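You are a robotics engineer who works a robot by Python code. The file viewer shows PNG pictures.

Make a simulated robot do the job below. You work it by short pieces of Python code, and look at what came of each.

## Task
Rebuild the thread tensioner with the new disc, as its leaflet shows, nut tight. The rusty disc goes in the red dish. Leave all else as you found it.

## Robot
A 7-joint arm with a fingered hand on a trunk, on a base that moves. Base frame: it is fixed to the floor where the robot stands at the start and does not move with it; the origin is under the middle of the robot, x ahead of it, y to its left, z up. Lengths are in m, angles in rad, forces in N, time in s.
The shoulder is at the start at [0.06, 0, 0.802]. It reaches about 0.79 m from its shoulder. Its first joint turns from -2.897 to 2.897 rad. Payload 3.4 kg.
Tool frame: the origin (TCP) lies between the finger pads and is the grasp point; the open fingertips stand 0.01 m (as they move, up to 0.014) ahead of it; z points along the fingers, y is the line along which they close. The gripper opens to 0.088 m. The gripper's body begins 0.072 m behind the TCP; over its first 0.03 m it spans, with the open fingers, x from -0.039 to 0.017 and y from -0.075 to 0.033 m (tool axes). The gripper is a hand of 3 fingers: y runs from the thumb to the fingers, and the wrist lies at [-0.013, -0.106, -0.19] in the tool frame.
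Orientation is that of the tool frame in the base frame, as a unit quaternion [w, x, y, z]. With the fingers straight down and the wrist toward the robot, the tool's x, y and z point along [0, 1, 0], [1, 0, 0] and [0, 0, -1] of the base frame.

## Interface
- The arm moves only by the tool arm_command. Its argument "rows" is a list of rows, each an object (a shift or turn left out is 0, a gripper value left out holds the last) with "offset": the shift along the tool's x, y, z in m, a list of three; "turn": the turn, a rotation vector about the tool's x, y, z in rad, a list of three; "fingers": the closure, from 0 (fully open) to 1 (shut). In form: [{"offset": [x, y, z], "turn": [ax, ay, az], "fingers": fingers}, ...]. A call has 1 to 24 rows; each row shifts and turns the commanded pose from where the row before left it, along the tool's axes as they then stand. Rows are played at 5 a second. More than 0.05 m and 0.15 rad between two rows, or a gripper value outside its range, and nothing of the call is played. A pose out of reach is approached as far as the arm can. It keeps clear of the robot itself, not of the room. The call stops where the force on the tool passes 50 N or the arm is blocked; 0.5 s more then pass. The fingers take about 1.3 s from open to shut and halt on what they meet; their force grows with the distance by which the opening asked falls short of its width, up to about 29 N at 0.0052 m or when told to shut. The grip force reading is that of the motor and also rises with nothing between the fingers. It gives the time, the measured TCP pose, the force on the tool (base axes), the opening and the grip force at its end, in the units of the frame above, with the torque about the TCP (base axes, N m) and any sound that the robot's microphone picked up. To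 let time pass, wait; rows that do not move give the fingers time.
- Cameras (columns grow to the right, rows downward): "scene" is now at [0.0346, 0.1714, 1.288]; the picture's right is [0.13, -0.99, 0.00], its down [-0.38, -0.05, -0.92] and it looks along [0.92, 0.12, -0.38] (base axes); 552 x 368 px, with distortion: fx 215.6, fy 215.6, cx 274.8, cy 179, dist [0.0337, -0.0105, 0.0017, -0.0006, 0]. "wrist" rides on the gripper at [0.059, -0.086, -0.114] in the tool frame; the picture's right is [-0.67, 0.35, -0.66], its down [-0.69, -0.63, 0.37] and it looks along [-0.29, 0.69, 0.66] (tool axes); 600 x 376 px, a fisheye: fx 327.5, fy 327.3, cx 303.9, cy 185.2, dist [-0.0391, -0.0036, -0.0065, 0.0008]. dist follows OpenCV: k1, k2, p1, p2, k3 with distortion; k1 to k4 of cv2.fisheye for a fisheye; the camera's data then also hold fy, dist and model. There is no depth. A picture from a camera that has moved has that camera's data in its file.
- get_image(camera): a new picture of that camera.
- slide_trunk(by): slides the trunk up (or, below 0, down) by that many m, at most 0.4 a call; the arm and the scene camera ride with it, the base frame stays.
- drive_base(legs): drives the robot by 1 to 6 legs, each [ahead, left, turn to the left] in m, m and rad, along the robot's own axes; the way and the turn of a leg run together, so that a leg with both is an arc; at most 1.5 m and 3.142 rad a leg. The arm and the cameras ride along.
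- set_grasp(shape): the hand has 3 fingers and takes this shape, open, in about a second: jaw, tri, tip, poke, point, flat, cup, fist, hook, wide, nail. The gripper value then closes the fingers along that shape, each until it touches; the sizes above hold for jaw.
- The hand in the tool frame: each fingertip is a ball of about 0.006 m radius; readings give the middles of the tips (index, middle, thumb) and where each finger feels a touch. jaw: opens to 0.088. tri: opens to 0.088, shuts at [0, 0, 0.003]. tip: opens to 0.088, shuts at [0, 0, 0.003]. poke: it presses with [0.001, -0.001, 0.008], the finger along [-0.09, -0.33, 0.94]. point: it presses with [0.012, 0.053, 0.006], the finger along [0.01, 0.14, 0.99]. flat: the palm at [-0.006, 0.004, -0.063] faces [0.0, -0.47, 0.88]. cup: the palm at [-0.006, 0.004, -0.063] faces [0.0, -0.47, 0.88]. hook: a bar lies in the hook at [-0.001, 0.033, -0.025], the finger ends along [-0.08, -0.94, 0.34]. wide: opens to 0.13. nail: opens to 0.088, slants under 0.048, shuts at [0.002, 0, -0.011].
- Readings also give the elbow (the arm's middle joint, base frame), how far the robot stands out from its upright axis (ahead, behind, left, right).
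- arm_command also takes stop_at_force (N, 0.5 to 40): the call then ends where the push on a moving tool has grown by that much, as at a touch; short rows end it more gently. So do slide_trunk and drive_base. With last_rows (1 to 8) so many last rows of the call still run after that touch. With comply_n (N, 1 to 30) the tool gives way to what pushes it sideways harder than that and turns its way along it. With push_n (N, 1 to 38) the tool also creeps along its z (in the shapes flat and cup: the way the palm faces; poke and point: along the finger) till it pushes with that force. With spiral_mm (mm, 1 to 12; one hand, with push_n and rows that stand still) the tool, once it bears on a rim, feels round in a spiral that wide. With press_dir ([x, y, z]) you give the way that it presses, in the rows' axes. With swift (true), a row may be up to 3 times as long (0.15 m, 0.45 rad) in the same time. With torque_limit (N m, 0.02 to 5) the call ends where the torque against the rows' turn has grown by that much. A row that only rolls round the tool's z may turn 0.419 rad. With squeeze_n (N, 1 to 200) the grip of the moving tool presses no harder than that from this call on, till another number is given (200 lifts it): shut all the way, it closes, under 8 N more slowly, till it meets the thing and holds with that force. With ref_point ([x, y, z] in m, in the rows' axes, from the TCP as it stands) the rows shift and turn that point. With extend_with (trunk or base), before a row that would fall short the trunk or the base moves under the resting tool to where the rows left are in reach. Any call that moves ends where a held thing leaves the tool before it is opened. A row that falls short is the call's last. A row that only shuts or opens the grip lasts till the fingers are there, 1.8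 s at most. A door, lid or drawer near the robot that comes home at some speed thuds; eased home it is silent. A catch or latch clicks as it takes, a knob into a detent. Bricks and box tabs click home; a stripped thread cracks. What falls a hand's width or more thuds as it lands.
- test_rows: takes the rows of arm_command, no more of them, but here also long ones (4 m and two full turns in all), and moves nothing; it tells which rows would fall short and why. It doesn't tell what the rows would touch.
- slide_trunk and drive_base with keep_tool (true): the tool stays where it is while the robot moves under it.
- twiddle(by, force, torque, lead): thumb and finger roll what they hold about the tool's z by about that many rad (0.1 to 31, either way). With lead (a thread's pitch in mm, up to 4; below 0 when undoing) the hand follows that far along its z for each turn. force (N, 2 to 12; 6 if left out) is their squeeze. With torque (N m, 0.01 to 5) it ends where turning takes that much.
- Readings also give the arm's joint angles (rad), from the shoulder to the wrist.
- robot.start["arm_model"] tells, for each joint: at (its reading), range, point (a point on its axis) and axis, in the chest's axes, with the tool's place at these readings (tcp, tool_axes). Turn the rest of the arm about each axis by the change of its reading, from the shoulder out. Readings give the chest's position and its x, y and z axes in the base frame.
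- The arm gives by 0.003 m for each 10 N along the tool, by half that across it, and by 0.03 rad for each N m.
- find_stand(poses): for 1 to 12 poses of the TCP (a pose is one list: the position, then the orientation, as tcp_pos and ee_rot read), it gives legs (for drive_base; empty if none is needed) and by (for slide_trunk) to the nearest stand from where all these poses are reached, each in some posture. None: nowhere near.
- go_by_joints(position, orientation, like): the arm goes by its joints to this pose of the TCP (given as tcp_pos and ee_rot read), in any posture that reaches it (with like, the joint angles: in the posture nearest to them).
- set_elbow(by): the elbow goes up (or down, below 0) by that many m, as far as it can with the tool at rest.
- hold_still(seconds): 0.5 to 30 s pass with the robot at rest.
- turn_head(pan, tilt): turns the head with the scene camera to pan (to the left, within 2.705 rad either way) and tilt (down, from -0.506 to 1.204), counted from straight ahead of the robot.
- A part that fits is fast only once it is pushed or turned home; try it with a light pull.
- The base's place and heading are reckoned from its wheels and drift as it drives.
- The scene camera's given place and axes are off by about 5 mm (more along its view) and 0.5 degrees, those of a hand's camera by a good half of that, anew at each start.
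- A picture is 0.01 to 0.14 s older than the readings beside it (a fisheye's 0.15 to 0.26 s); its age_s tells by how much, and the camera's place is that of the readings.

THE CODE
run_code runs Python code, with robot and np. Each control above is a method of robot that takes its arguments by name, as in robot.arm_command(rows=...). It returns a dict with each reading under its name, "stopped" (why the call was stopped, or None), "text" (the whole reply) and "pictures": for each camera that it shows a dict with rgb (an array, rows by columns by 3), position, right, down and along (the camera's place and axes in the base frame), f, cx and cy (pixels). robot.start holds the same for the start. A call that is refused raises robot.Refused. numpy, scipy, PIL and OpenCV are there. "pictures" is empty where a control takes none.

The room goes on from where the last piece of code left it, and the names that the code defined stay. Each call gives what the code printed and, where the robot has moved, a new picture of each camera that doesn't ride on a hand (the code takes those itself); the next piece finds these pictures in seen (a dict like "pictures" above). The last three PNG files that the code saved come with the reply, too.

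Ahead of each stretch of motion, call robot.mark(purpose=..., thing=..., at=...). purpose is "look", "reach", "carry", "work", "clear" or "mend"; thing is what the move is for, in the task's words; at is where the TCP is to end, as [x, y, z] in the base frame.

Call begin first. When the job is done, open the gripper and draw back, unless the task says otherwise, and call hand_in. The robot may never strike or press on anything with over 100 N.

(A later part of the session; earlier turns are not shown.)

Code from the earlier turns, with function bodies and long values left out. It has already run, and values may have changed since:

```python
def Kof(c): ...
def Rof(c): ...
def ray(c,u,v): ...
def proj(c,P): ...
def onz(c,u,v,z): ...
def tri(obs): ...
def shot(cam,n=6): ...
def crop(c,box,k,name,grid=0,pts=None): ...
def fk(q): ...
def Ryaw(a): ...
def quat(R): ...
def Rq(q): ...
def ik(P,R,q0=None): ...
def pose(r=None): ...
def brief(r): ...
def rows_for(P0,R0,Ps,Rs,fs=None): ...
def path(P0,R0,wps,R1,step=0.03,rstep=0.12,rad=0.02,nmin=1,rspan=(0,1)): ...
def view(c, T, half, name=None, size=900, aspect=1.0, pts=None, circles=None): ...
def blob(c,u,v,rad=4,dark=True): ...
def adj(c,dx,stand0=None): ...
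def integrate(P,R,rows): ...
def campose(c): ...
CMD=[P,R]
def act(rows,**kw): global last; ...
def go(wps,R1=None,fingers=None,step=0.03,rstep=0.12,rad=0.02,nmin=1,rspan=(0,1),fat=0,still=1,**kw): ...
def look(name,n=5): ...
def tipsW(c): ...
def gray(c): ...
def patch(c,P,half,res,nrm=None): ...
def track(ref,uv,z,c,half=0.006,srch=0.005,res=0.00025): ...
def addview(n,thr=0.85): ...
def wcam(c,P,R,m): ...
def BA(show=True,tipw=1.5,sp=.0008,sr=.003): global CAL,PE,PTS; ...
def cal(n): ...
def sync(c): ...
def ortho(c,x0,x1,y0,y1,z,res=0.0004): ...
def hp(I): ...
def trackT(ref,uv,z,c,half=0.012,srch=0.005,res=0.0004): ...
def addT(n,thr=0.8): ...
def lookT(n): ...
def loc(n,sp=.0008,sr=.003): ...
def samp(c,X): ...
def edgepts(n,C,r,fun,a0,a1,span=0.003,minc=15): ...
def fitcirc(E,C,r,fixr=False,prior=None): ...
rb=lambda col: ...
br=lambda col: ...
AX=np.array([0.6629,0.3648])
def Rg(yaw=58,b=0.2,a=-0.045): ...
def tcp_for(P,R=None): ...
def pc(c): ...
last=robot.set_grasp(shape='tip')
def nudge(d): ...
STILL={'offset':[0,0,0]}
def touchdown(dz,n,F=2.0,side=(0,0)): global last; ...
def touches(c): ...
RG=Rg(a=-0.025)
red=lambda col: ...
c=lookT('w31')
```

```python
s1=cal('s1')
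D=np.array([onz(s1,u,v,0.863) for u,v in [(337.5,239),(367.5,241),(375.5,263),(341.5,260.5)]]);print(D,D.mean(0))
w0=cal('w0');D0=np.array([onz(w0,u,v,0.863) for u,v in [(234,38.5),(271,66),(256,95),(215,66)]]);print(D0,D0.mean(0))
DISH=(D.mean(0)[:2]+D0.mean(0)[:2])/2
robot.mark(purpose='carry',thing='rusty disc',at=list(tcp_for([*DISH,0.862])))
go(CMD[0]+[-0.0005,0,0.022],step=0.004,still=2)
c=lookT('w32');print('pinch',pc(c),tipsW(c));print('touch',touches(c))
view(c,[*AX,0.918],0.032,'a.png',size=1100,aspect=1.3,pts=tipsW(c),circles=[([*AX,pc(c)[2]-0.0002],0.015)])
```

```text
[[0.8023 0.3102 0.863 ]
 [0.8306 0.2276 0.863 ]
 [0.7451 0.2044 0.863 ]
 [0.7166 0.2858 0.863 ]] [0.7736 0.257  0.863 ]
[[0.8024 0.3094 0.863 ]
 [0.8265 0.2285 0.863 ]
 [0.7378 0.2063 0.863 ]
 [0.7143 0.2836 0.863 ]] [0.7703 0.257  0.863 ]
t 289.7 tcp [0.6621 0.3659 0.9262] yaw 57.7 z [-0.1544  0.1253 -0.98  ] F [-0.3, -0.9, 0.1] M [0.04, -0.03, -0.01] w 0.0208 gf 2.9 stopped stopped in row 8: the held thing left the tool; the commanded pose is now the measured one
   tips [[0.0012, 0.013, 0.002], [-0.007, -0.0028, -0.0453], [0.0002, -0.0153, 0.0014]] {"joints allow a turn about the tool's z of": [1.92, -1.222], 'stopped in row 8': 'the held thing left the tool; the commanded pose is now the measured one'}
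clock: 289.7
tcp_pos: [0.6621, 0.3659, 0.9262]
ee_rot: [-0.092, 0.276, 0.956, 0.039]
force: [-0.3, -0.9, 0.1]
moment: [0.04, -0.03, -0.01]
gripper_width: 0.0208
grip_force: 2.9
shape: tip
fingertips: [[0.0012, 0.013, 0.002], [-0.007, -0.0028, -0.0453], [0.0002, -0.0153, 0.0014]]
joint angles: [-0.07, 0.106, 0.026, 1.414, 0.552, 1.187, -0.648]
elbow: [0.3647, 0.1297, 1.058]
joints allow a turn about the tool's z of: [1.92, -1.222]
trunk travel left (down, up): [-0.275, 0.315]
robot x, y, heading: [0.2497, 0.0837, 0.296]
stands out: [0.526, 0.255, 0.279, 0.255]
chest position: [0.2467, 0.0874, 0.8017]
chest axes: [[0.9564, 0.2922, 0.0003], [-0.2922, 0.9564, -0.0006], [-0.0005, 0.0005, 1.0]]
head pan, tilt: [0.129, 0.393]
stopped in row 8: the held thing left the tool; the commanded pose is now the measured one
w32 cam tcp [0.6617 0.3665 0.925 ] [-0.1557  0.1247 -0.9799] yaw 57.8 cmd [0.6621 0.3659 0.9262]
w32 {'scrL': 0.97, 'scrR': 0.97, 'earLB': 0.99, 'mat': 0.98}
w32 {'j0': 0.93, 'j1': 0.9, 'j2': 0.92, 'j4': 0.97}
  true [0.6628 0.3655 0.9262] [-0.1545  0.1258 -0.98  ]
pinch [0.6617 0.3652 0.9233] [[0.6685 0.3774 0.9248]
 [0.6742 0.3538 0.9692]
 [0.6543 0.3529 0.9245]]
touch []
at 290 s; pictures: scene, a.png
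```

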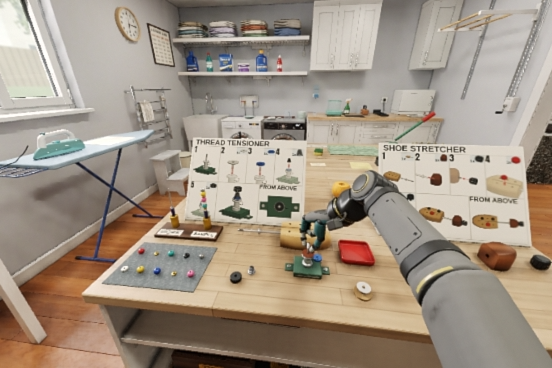

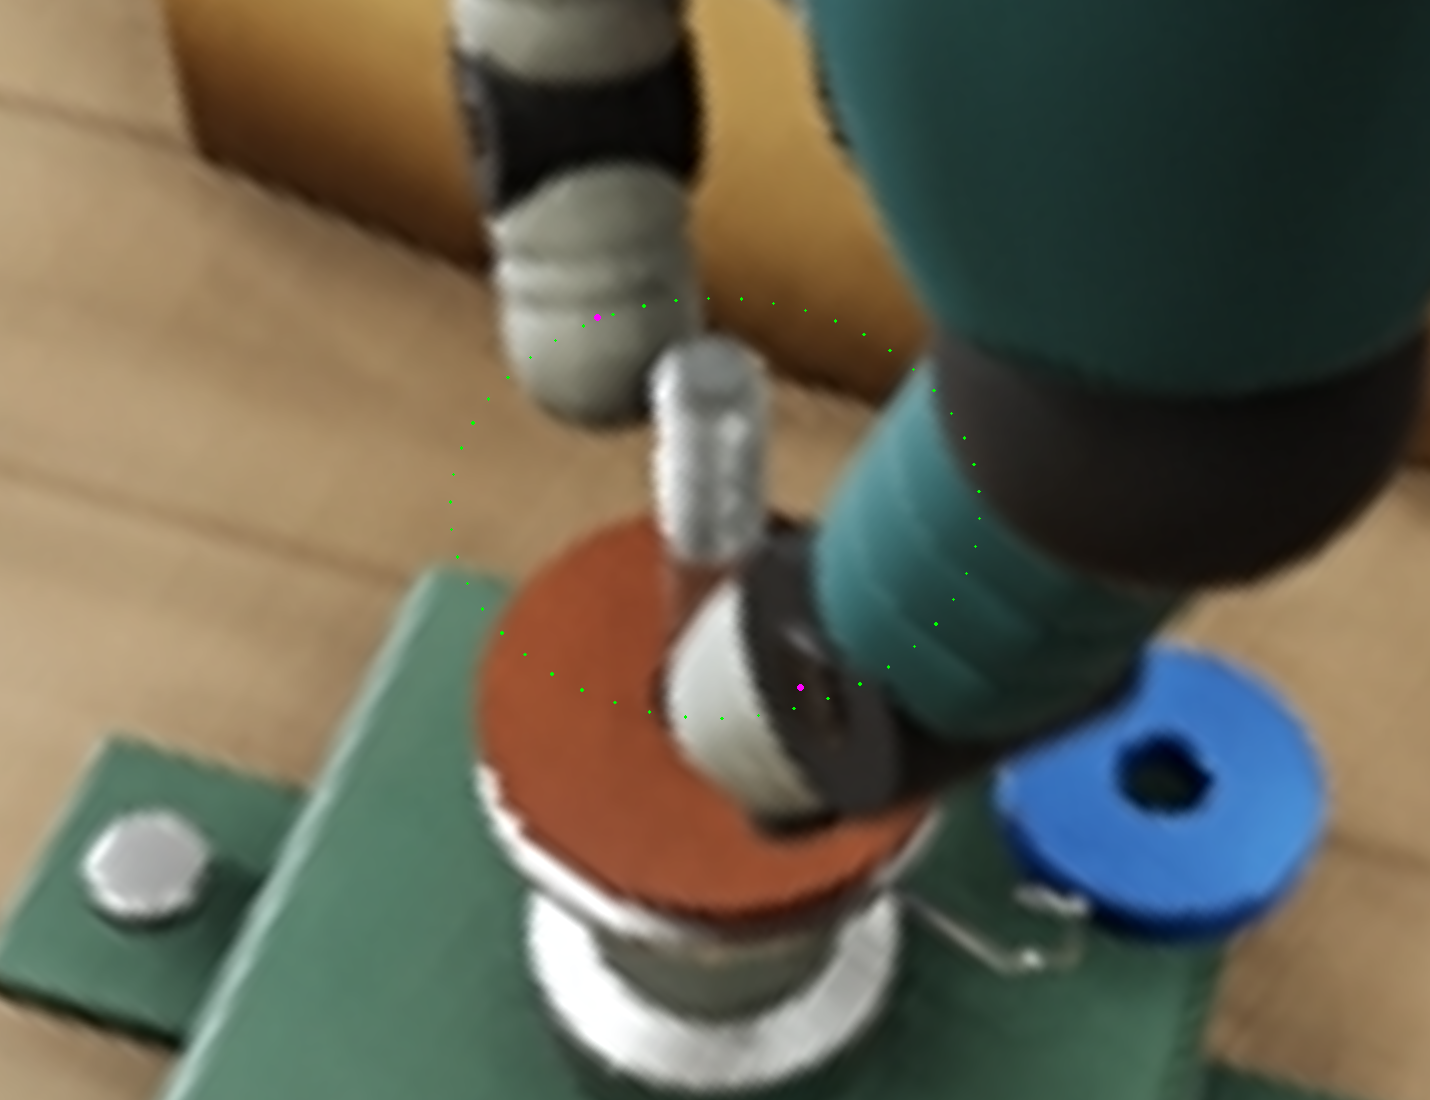

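```python
CMD[:]=[np.array([0.6626,0.3657,0.926]),RG.copy()]
RJ=Ryaw(58);PJ=np.array([-0.0015,-0.0015,0.003])
robot.mark(purpose='mend',thing='rusty disc',at=[*AX,0.905])
last=robot.set_grasp(shape='jaw');brief(last)
T=np.array([*AX,0.902])-RJ@PJ
go(T,RJ,fingers=0.55,step=0.005,rspan=(0,0.7),still=3)
c=lookT('w33');print('tips',tipsW(c),'axis in tool',c['Rt'].T@(np.array([*AX,0.903])-c['tcp']))
view(c,[*AX,0.905],0.032,'a.png',size=1100,aspect=1.3,pts=tipsW(c),circles=[([*AX,0.9037],0.015)])
```

```text
t 291.2 tcp [0.6621 0.3658 0.9261] yaw 57.7 z [-0.1544  0.1253 -0.98  ] F [0.0, 0.3, -1.3] M [-0.03, 0.0, -0.01] w 0.0763 gf 0.1 stopped None
   tips [[0.0036, 0.0483, 0.0018], [-0.0086, 0.0439, 0.0035], [0.0001, -0.0479, 0.002]] {}
t 293.2 tcp [0.6633 0.3661 0.9044] yaw 58.0 z [ 0.0008 -0.0044 -1.    ] F [-0.2, 1.1, 0.7] M [-0.01, 0.0, 0.05] w 0.0398 gf 0.0 stopped None
   tips [[0.0052, 0.0258, 0.0026], [-0.0089, 0.0261, 0.0034], [0.0, -0.0265, 0.0023]] {'mean force': [0.0, -0.02, -0.37], "joints allow a turn about the tool's z of": [2.094, -1.222]}
w33 cam tcp [0.6621 0.3664 0.9056] [-0.0014 -0.0036 -1.    ] yaw 57.9 cmd [0.6624 0.3669 0.905 ]
w33 {'scrL': 0.96, 'scrR': 0.94, 'earRB': 0.99, 'earLB': 0.99}
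w33 {'j0': 0.96, 'j1': 0.91, 'j2': 0.9}
  true [0.6627 0.3665 0.9048] [-0.0009 -0.0019 -1.    ]
tips [[0.672  0.3911 0.9021]
 [0.6841 0.3839 0.9013]
 [0.6486 0.3441 0.9025]] axis in tool [-0.0011 -0.0013  0.0018]
at 293 s; pictures: scene, a.png
```

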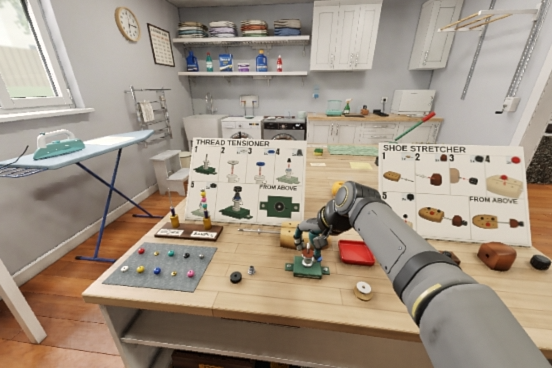

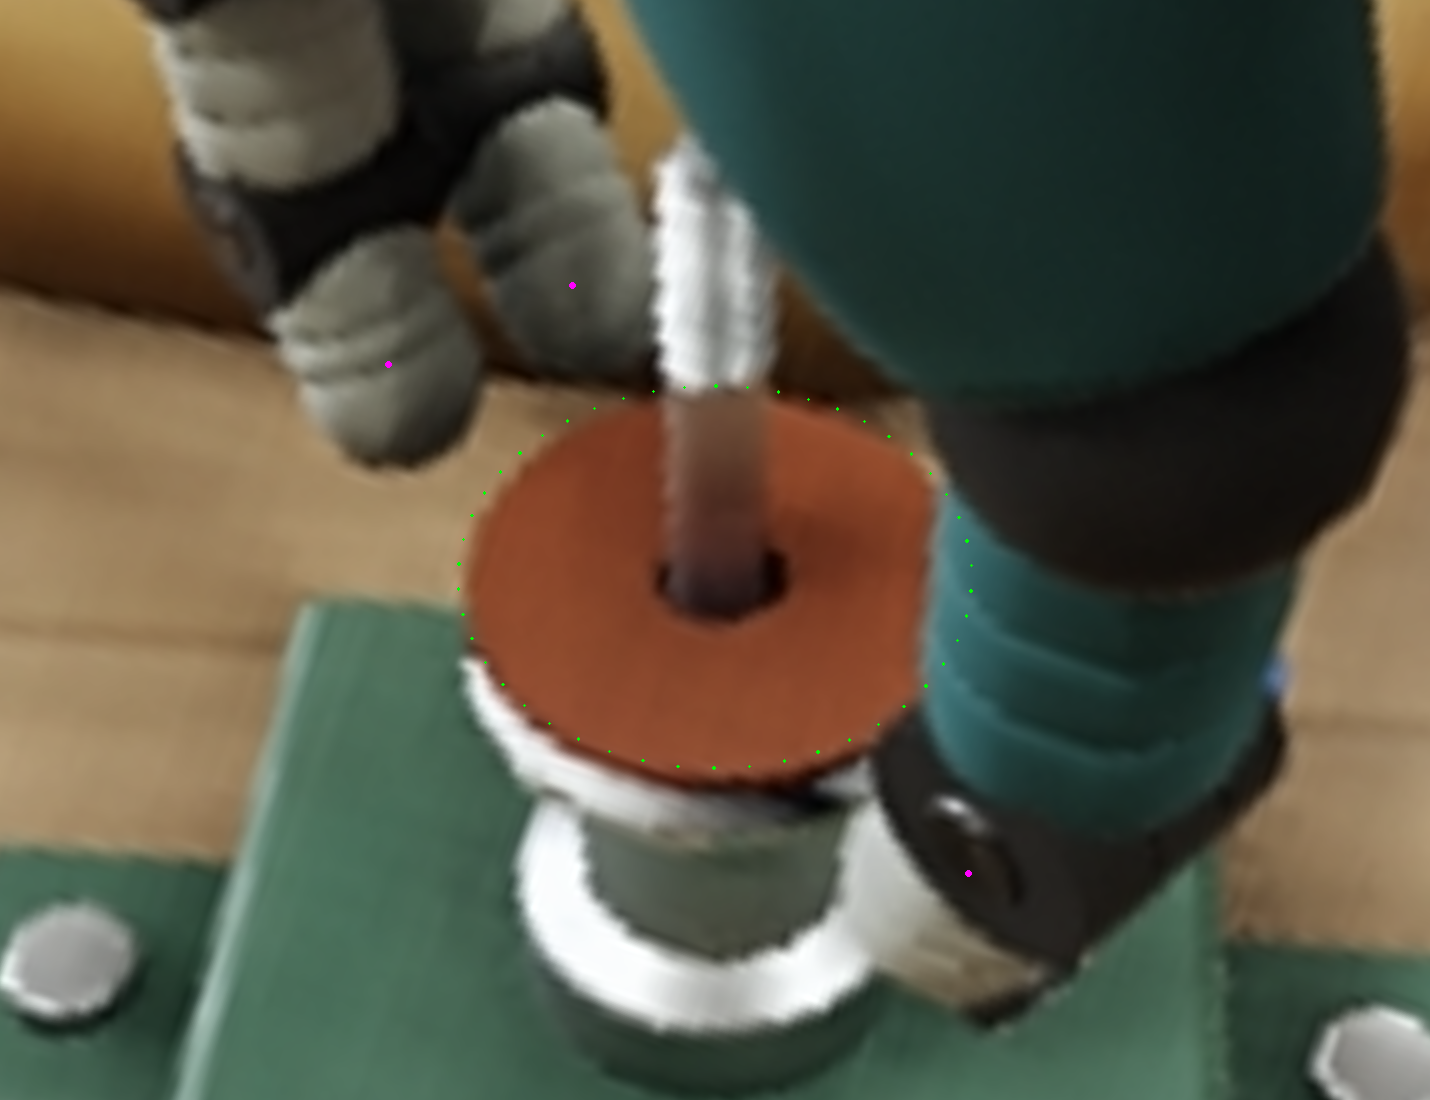

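```python
act([{'fingers':0.716},STILL,STILL,STILL,STILL],squeeze_n=5)
c=lookT('w34');print('tips',tipsW(c));print('touch',touches(c))
view(c,[*AX,0.905],0.028,'a.png',size=1100,aspect=1.3,pts=tipsW(c),circles=[([*AX,0.9037],0.015)])
```

```text
t 295.5 tcp [0.6631 0.3658 0.9043] yaw 57.8 z [ 0.0019 -0.0006 -1.    ] F [-0.6, -1.1, -0.2] M [0.02, 0.01, 0.01] w 0.0261 gf 3.5 stopped None
   tips [[0.0051, 0.0171, 0.0033], [-0.0086, 0.0184, 0.0032], [0.0001, -0.0201, 0.0019]] {'mean force': [-0.91, -0.53, -0.08], 'touch': [[0.0033, 0.0123, 0.001], [-0.0066, 0.0124, 0.0009], [0.0003, -0.0148, 0.0023]], "joints allow a turn about the tool's z of": [2.094, -1.222]}
w34 cam tcp [0.6619 0.3661 0.9056] [-0.0016 -0.0035 -1.    ] yaw 57.9 cmd [0.6624 0.3669 0.905 ]
w34 {'scrL': 0.97, 'scrR': 0.92, 'earRB': 0.98, 'earLB': 0.99}
w34 {'j0': 0.95, 'j1': 0.91, 'j2': 0.89}
  true [0.6625 0.3663 0.9046] [-0.0004 -0.0011 -1.    ]
tips [[0.6672 0.3834 0.9013]
 [0.6795 0.3773 0.9014]
 [0.6517 0.3493 0.9027]]
touch [array([0.6662, 0.3784, 0.9036]), array([0.6746, 0.3732, 0.9037]), array([0.6543, 0.3539, 0.9023])]
at 296 s; pictures: scene, a.png
```

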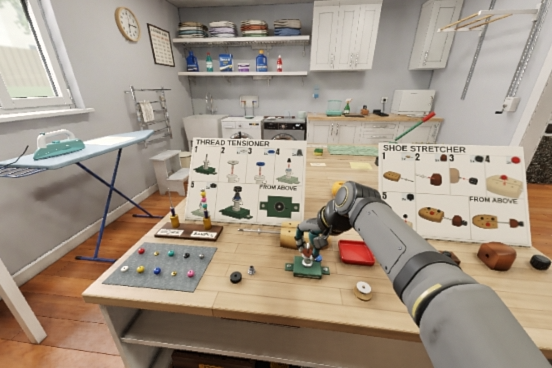

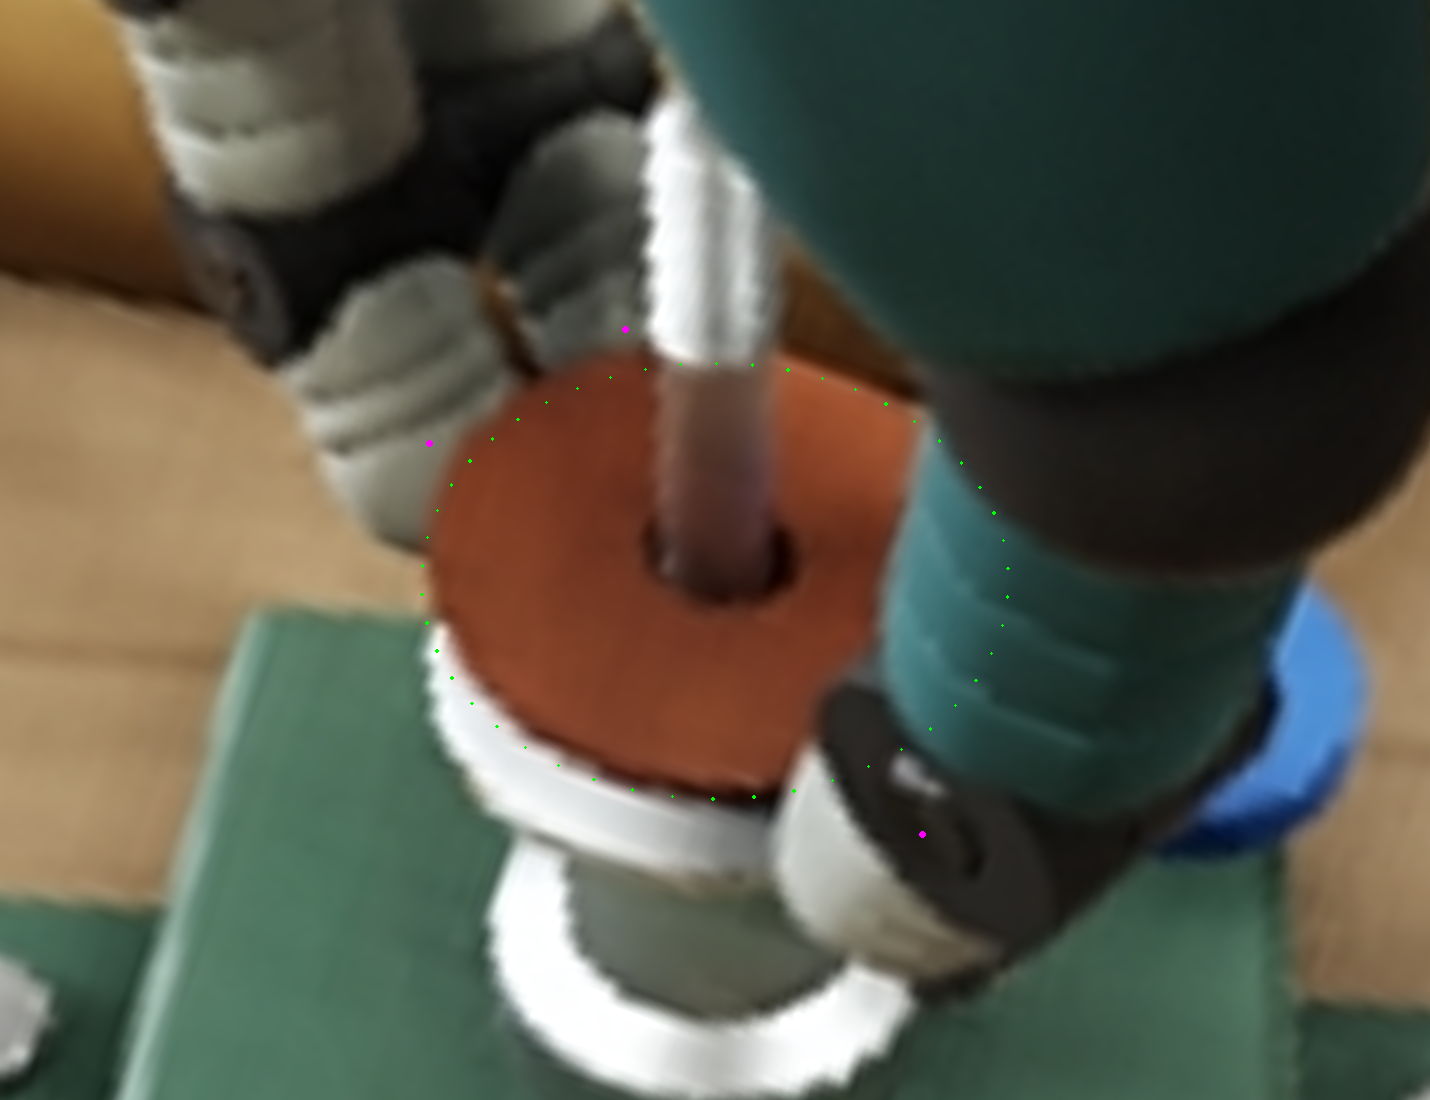

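```python
robot.mark(purpose='carry',thing='rusty disc',at=[*DISH,0.862])
go(CMD[0]+[-0.0003,-0.0003,0.018],step=0.004,still=3)
c=lookT('w35');print('tips',tipsW(c));print('touch',touches(c),'axis in tool',c['Rt'].T@(np.array([*AX,c['tcp'][2]])-c['tcp']))
view(c,[*AX,0.918],0.032,'a.png',size=1100,aspect=1.3,pts=tipsW(c),circles=[([*AX,c['tcp'][2]-0.0005],0.015)])
```

```text
t 297.7 tcp [0.6619 0.3674 0.9223] yaw 57.8 z [ 0.0019 -0.0006 -1.    ] F [-1.2, -1.1, -0.5] M [0.0, 0.0, 0.0] w 0.026 gf 0.0 stopped stopped in row 9: the held thing left the tool; the commanded pose is now the measured one
   tips [[0.0044, 0.0181, 0.0034], [-0.0095, 0.0197, 0.0028], [0.0001, -0.0201, 0.0019]] {'mean force': [-0.85, -0.29, 0.73], 'touch': [None, None, [-0.0009, -0.0152, 0.0027]], "joints allow a turn about the tool's z of": [2.094, -1.222], 'stopped in row 9': 'the held thing left the tool; the commanded pose is now the measured one'}
clock: 297.7
tcp_pos: [0.6619, 0.3674, 0.9223]
ee_rot: [0.001, 0.277, 0.961, 0.0]
force: [-1.2, -1.1, -0.5]
mean force: [-0.85, -0.29, 0.73]
moment: [0.0, 0.0, 0.0]
gripper_width: 0.026
grip_force: 0.0
shape: jaw
fingertips: [[0.0044, 0.0181, 0.0034], [-0.0095, 0.0197, 0.0028], [0.0001, -0.0201, 0.0019]]
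touch: [-, -, [-0.0009, -0.0152, 0.0027]]
joint angles: [-0.133, 0.045, 0.061, 1.47, 0.342, 1.075, -0.599]
elbow: [0.3446, 0.1248, 1.0567]
joints allow a turn about the tool's z of: [2.094, -1.222]
trunk travel left (down, up): [-0.275, 0.315]
robot x, y, heading: [0.2497, 0.0837, 0.296]
stands out: [0.528, 0.255, 0.279, 0.255]
chest position: [0.2466, 0.0873, 0.8017]
chest axes: [[0.9564, 0.2922, 0.0005], [-0.2922, 0.9564, -0.0006], [-0.0007, 0.0004, 1.0]]
head pan, tilt: [0.129, 0.393]
stopped in row 9: the held thing left the tool; the commanded pose is now the measured one
w35 cam tcp [0.6613 0.3666 0.9219] [-0.0004 -0.0032 -1.    ] yaw 57.9 cmd [0.6619 0.3674 0.9223]
w35 {'scrL': 0.97, 'scrR': 0.94, 'earRB': 0.98, 'earLB': 0.99}
w35 {'j0': 0.96, 'j1': 0.93, 'j2': 0.92, 'j4': 0.98}
  true [0.6624 0.367  0.9225] [ 0.0009 -0.0018 -1.    ]
tips [[0.6683 0.3847 0.919 ]
 [0.6809 0.3786 0.9197]
 [0.6516 0.3501 0.9206]]
touch [array([0.6551, 0.3537, 0.9198])] axis in tool [-0.0016 -0.0016  0.    ]
at 298 s; pictures: scene, a.png
```

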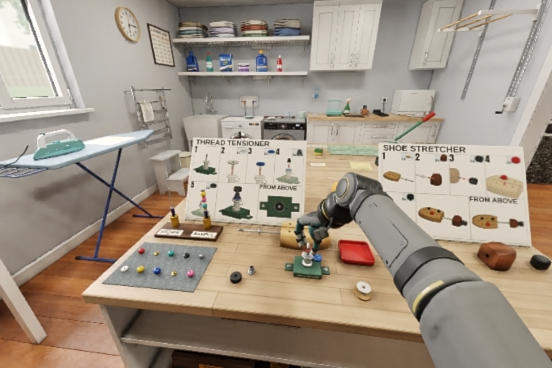

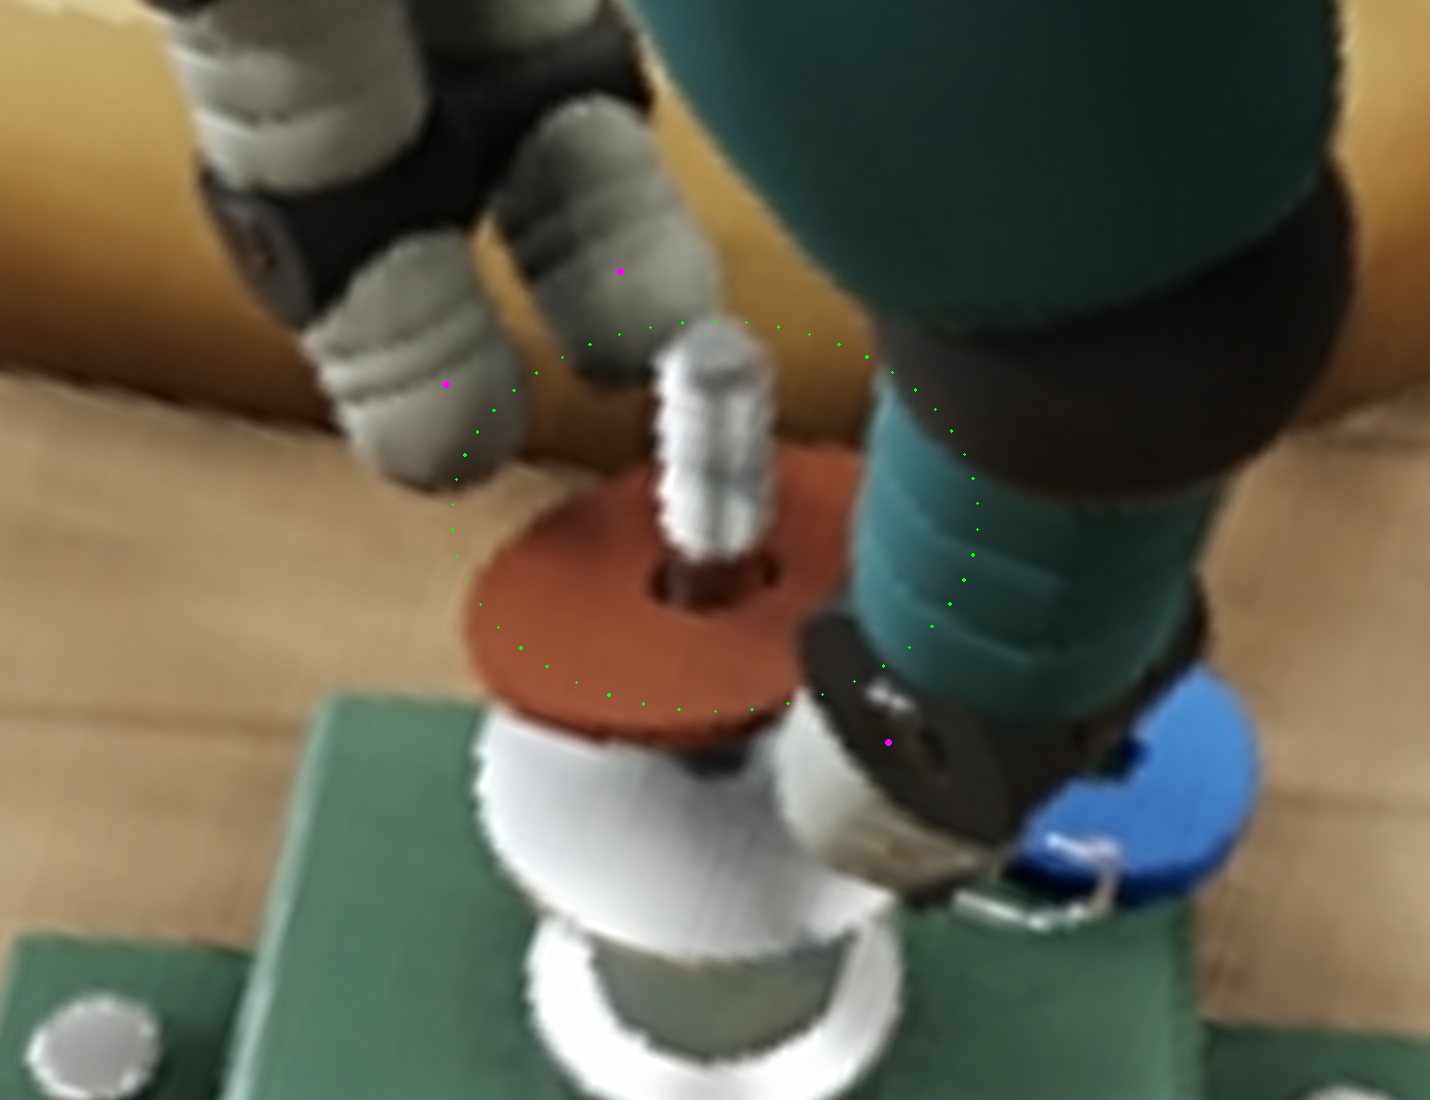

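```python
CMD[:]=[np.array([0.6622,0.3671,0.9224]),RJ.copy()]
PJ=np.array([-0.0016,-0.0006,0.003])
robot.mark(purpose='mend',thing='rusty disc',at=[*AX,0.905])
RJ=Rg(b=0,a=-0.01)
T=np.array([*AX,0.9021])-RJ@PJ
P0,R0=CMD;Ps,Rs=path(P0,R0,[T],RJ,step=0.005)
act([{'fingers':0.56}]+rows_for(P0,R0,Ps,Rs)+[STILL]*2)
c=lookT('w36');print('tips',tipsW(c),'axis in tool',c['Rt'].T@(np.array([*AX,0.903])-c['tcp']))
view(c,[*AX,0.905],0.032,'a.png',size=1100,aspect=1.3,pts=tipsW(c),circles=[([*AX,0.9037],0.015)])
```

```text
t 299.8 tcp [0.6602 0.3675 0.9053] yaw 57.8 z [ 0.0061  0.0066 -1.    ] F [0.2, -0.2, -0.1] M [-0.01, 0.01, -0.03] w 0.0376 gf 0.1 stopped None
   tips [[0.0045, 0.0254, 0.0029], [-0.0088, 0.0252, 0.0031], [-0.0004, -0.0265, 0.0022]] {'mean force': [-0.22, 0.17, 0.15], "joints allow a turn about the tool's z of": [2.094, -1.396]}
w36 cam tcp [0.6616 0.3675 0.9078] [ 0.0032  0.007  -1.    ] yaw 57.9 cmd [0.6618 0.3661 0.9051]
w36 {'scrL': 0.96, 'scrR': 0.92, 'earRB': 0.98, 'earLB': 0.99}
w36 {'j0': 0.95, 'j1': 0.89, 'j2': 0.89}
  true [0.6614 0.3671 0.9064] [ 0.0044  0.0087 -1.    ]
tips [[0.6711 0.391  0.9037]
 [0.6823 0.3837 0.9035]
 [0.6476 0.3444 0.9039]] axis in tool [-0.0025 -0.0011  0.0034]
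at 300 s; pictures: scene, a.png
```

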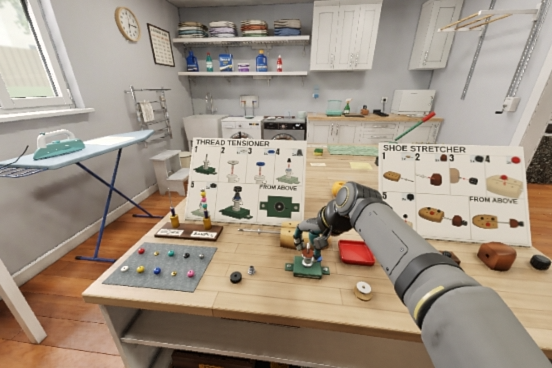

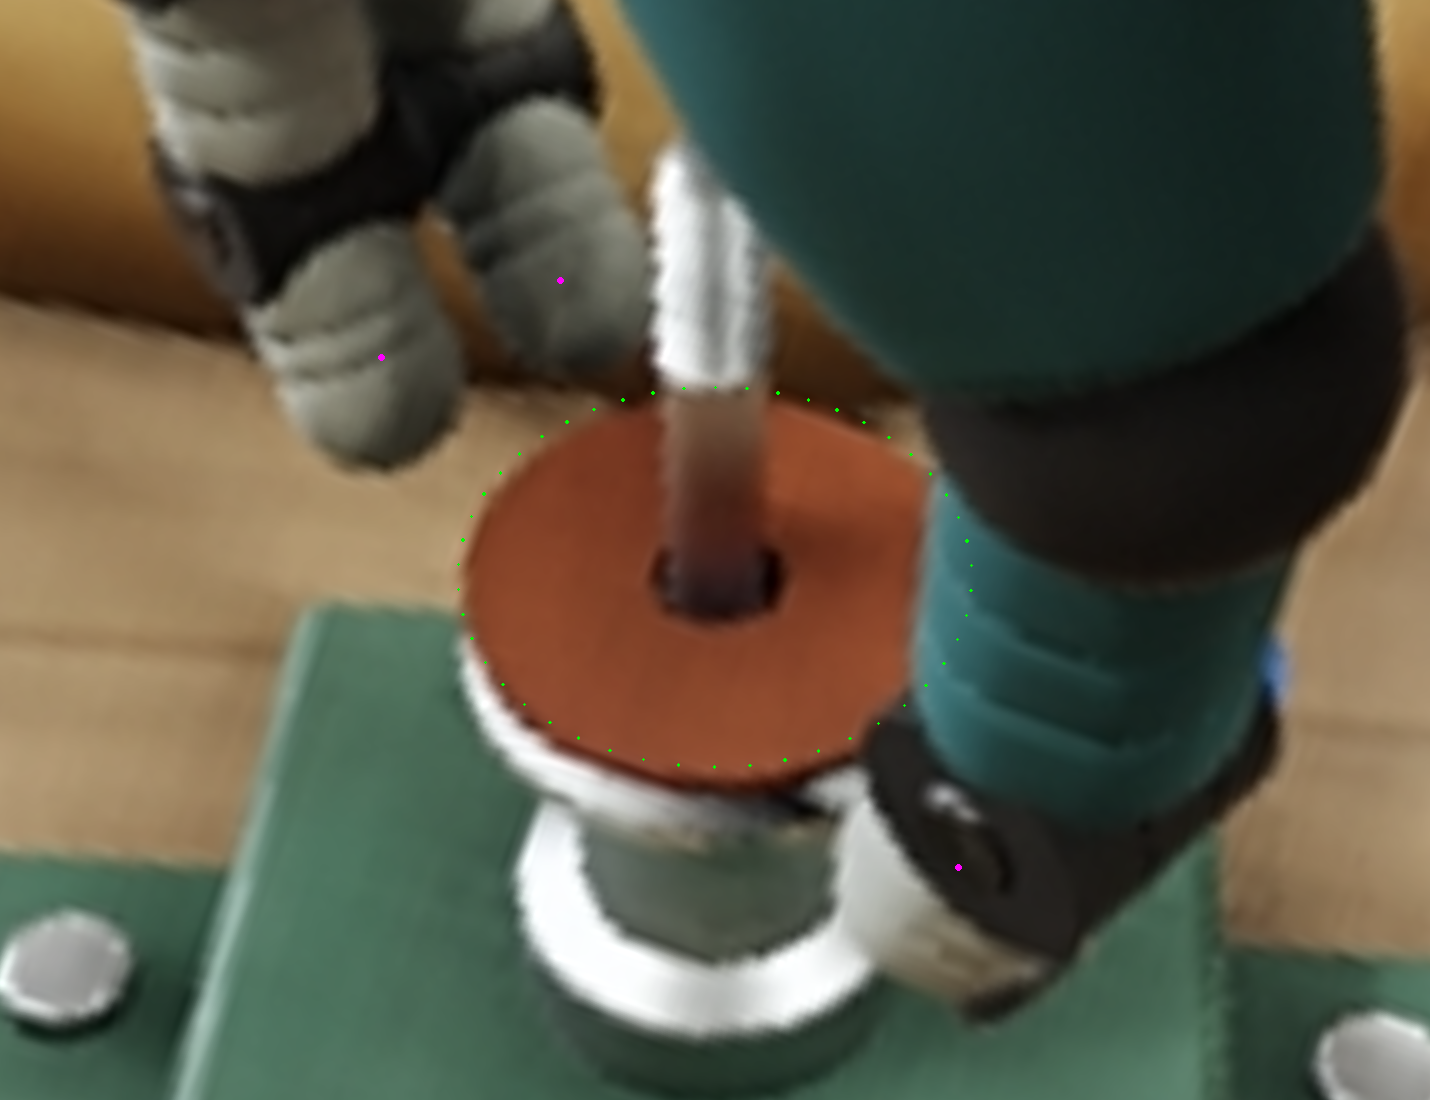

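```python
act([{'offset':[-0.0008,-0.0006,0.0014]},STILL,STILL,{'fingers':0.725},STILL,STILL,STILL,STILL,STILL],squeeze_n=5)
c=lookT('w37');print('tips',tipsW(c));print('touch',touches(c),'axis in tool',c['Rt'].T@(np.array([*AX,0.903])-c['tcp']))
view(c,[*AX,0.905],0.028,'a.png',size=1100,aspect=1.3,pts=tipsW(c),circles=[([*AX,0.9037],0.015)])
```

```text
t 302.7 tcp [0.6626 0.3656 0.9058] yaw 57.8 z [ 0.0066  0.0085 -0.9999] F [-1.1, -0.5, 1.2] M [0.03, -0.02, 0.01] w 0.0229 gf 1.0 stopped None
   tips [[0.0047, 0.0164, 0.0039], [-0.0094, 0.0172, 0.0024], [0.0, -0.0193, 0.0022]] {'mean force': [-0.34, -0.48, 0.31], 'touch': [[0.0038, 0.0128, 0.0067], [-0.0077, 0.0134, 0.003], [-0.001, -0.014, 0.0019]], "joints allow a turn about the tool's z of": [2.094, -1.396]}
w37 cam tcp [0.6615 0.3663 0.9044] [ 0.0046  0.0073 -1.    ] yaw 57.9 cmd [0.6622 0.3652 0.9037]
w37 {'scrL': 0.97, 'scrR': 0.93, 'earRB': 0.98, 'earLB': 0.99}
w37 {'j0': 0.96, 'j1': 0.9, 'j2': 0.9}
  true [0.6613 0.3659 0.9051] [ 0.0048  0.0099 -0.9999]
tips [[0.6661 0.3823 0.9014]
 [0.6784 0.3754 0.9029]
 [0.651  0.3495 0.9027]]
touch [array([0.6649, 0.3788, 0.8985]), array([0.675 , 0.3731, 0.9022]), array([0.6547, 0.3535, 0.903 ])] axis in tool [-0.0019 -0.0001  0.0021]
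at 303 s; pictures: scene, a.png
```

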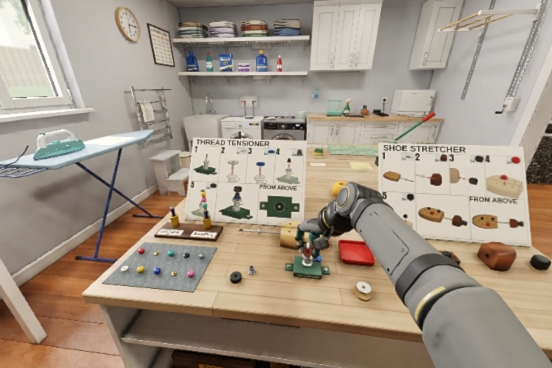

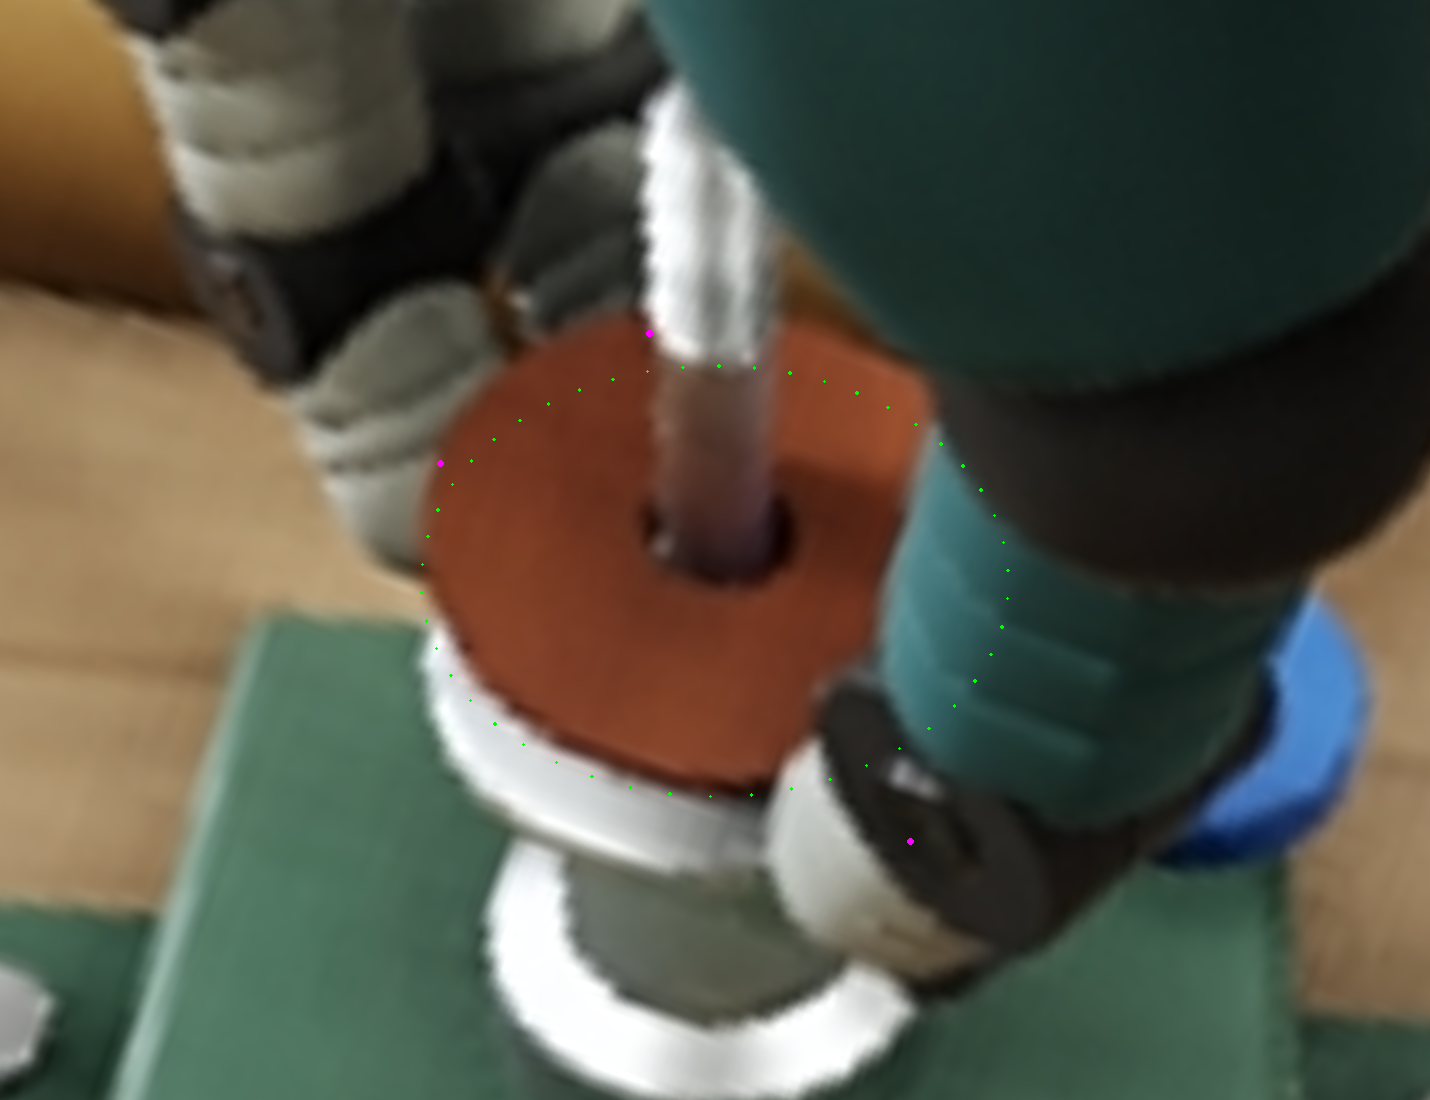

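```python
act([{'fingers':0.62},dict(nudge([0.0003,0.0002,-0.0012]),turn=[-0.012,0,0]),nudge([0,0,-0.0012]),STILL,STILL,{'fingers':0.72},STILL,STILL,STILL,STILL],squeeze_n=5)
c=lookT('w38');print('tips',tipsW(c));print('touch',touches(c),'axis in tool',c['Rt'].T@(np.array([*AX,0.903])-c['tcp']))
view(c,[*AX,0.905],0.028,'a.png',size=1100,aspect=1.3,pts=tipsW(c),circles=[([*AX,0.9037],0.015)])
```

```text
t 306.1 tcp [0.6621 0.3644 0.9007] yaw 58.0 z [ 0.0135  0.0107 -0.9999] F [-1.1, 0.3, 0.3] M [-0.01, -0.06, -0.01] w 0.0253 gf 5.1 stopped None
   tips [[0.0047, 0.0176, 0.0029], [-0.0081, 0.0181, 0.004], [0.0003, -0.0191, 0.002]] {'mean force': [-0.38, -0.27, 0.25], 'touch': [[0.0044, 0.0136, 0.0042], [-0.0067, 0.0129, 0.0041], [0.0002, -0.0144, 0.0031]], "joints allow a turn about the tool's z of": [2.094, -1.396]}
w38 cam tcp [0.6616 0.3662 0.9025] [ 0.0123  0.0103 -0.9999] yaw 57.9 cmd [0.6625 0.3654 0.9013]
w38 {'scrL': 0.96, 'scrR': 0.92, 'earRB': 0.99, 'earLB': 0.98}
w38 {'j0': 0.96, 'j1': 0.9, 'j2': 0.88}
  true [0.6623 0.3656 0.902 ] [ 0.0128  0.0122 -0.9998]
tips [[0.6677 0.383  0.8993]
 [0.6789 0.3767 0.8983]
 [0.6519 0.3496 0.8996]]
touch [array([0.6659, 0.3795, 0.898 ]), array([0.6749, 0.373 , 0.8981]), array([0.6545, 0.3535, 0.8986])] axis in tool [-0.0009 -0.0003 -0.001 ]
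at 306 s; pictures: scene, a.png
```

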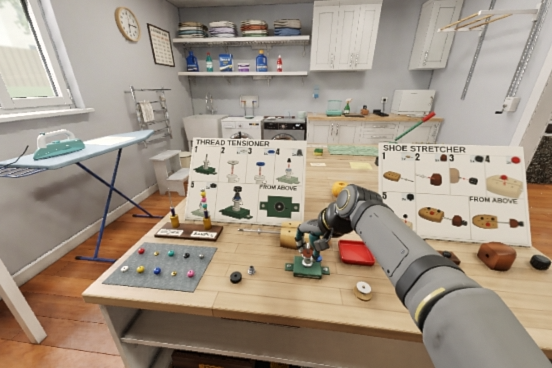

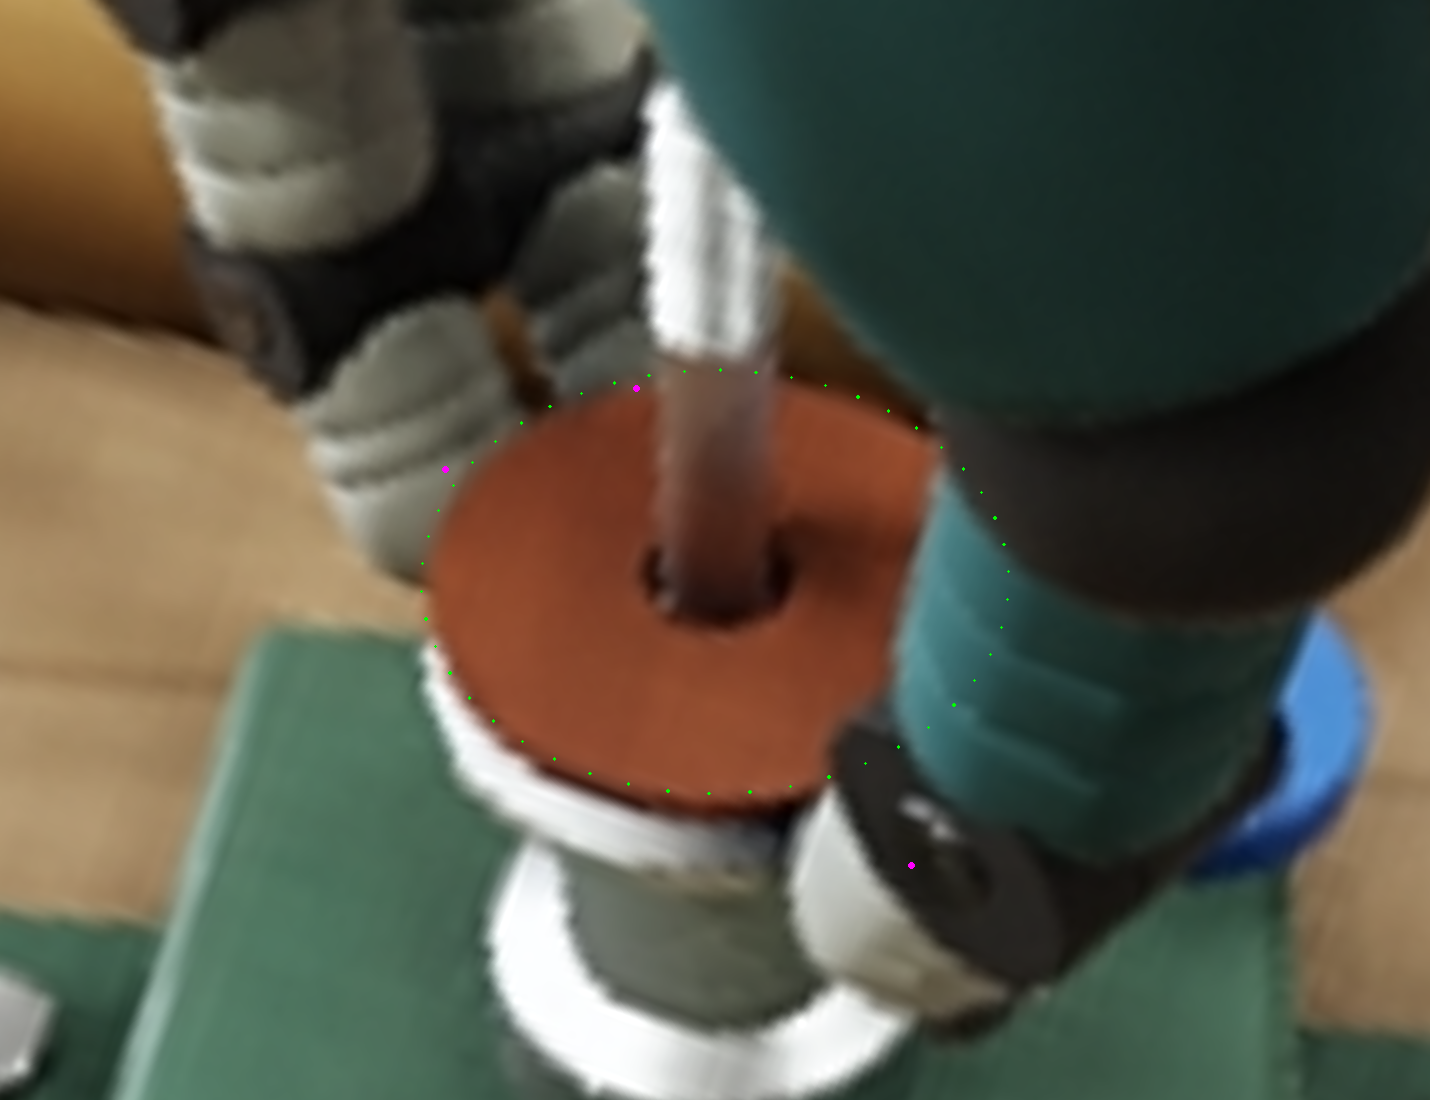

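```python
robot.mark(purpose='carry',thing='rusty disc',at=[*DISH,0.862])
act([dict(nudge([0,0,0.001]),fingers=0.775)]+[nudge([0,0,0.001])]*6+[STILL]*3,squeeze_n=2)
c=lookT('w39');print('tips',tipsW(c));print('touch',touches(c),'axis in tool',c['Rt'].T@(np.array([*AX,c['tcp'][2]])-c['tcp']))
view(c,[*AX,0.91],0.028,'a.png',size=1100,aspect=1.3,pts=tipsW(c),circles=[([*AX,0.9137],0.015)])
```

```text
t 308.2 tcp [0.6629 0.3671 0.9089] yaw 58.0 z [ 0.0135  0.0107 -0.9999] F [-0.7, -0.4, -1.6] M [-0.02, 0.01, 0.0] w 0.0218 gf 2.2 stopped None
   tips [[0.0053, 0.015, 0.004], [-0.0105, 0.0164, 0.0022], [0.0013, -0.0181, 0.0021]] {'mean force': [-0.39, -0.99, -0.07], 'touch': [[0.0023, 0.0135, -0.0031], None, [-0.0002, -0.0142, -0.0002]], "joints allow a turn about the tool's z of": [2.094, -1.396]}
w39 cam tcp [0.6633 0.3655 0.9084] [ 0.0124  0.0111 -0.9999] yaw 57.9 cmd [0.6625 0.3654 0.9083]
w39 {'scrL': 0.97, 'scrR': 0.93, 'earRB': 0.98, 'earLB': 0.99}
w39 {'j0': 0.96, 'j1': 0.91, 'j2': 0.91}
  true [0.6624 0.366  0.9077] [ 0.0124  0.0116 -0.9999]
tips [[0.666  0.3816 0.904 ]
 [0.6801 0.3744 0.9059]
 [0.6517 0.3514 0.9053]]
touch [array([0.6676, 0.3786, 0.9111]), array([0.6551, 0.3539, 0.9077])] axis in tool [-0.001  -0.0008 -0.    ]
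at 308 s; pictures: scene, a.png
```

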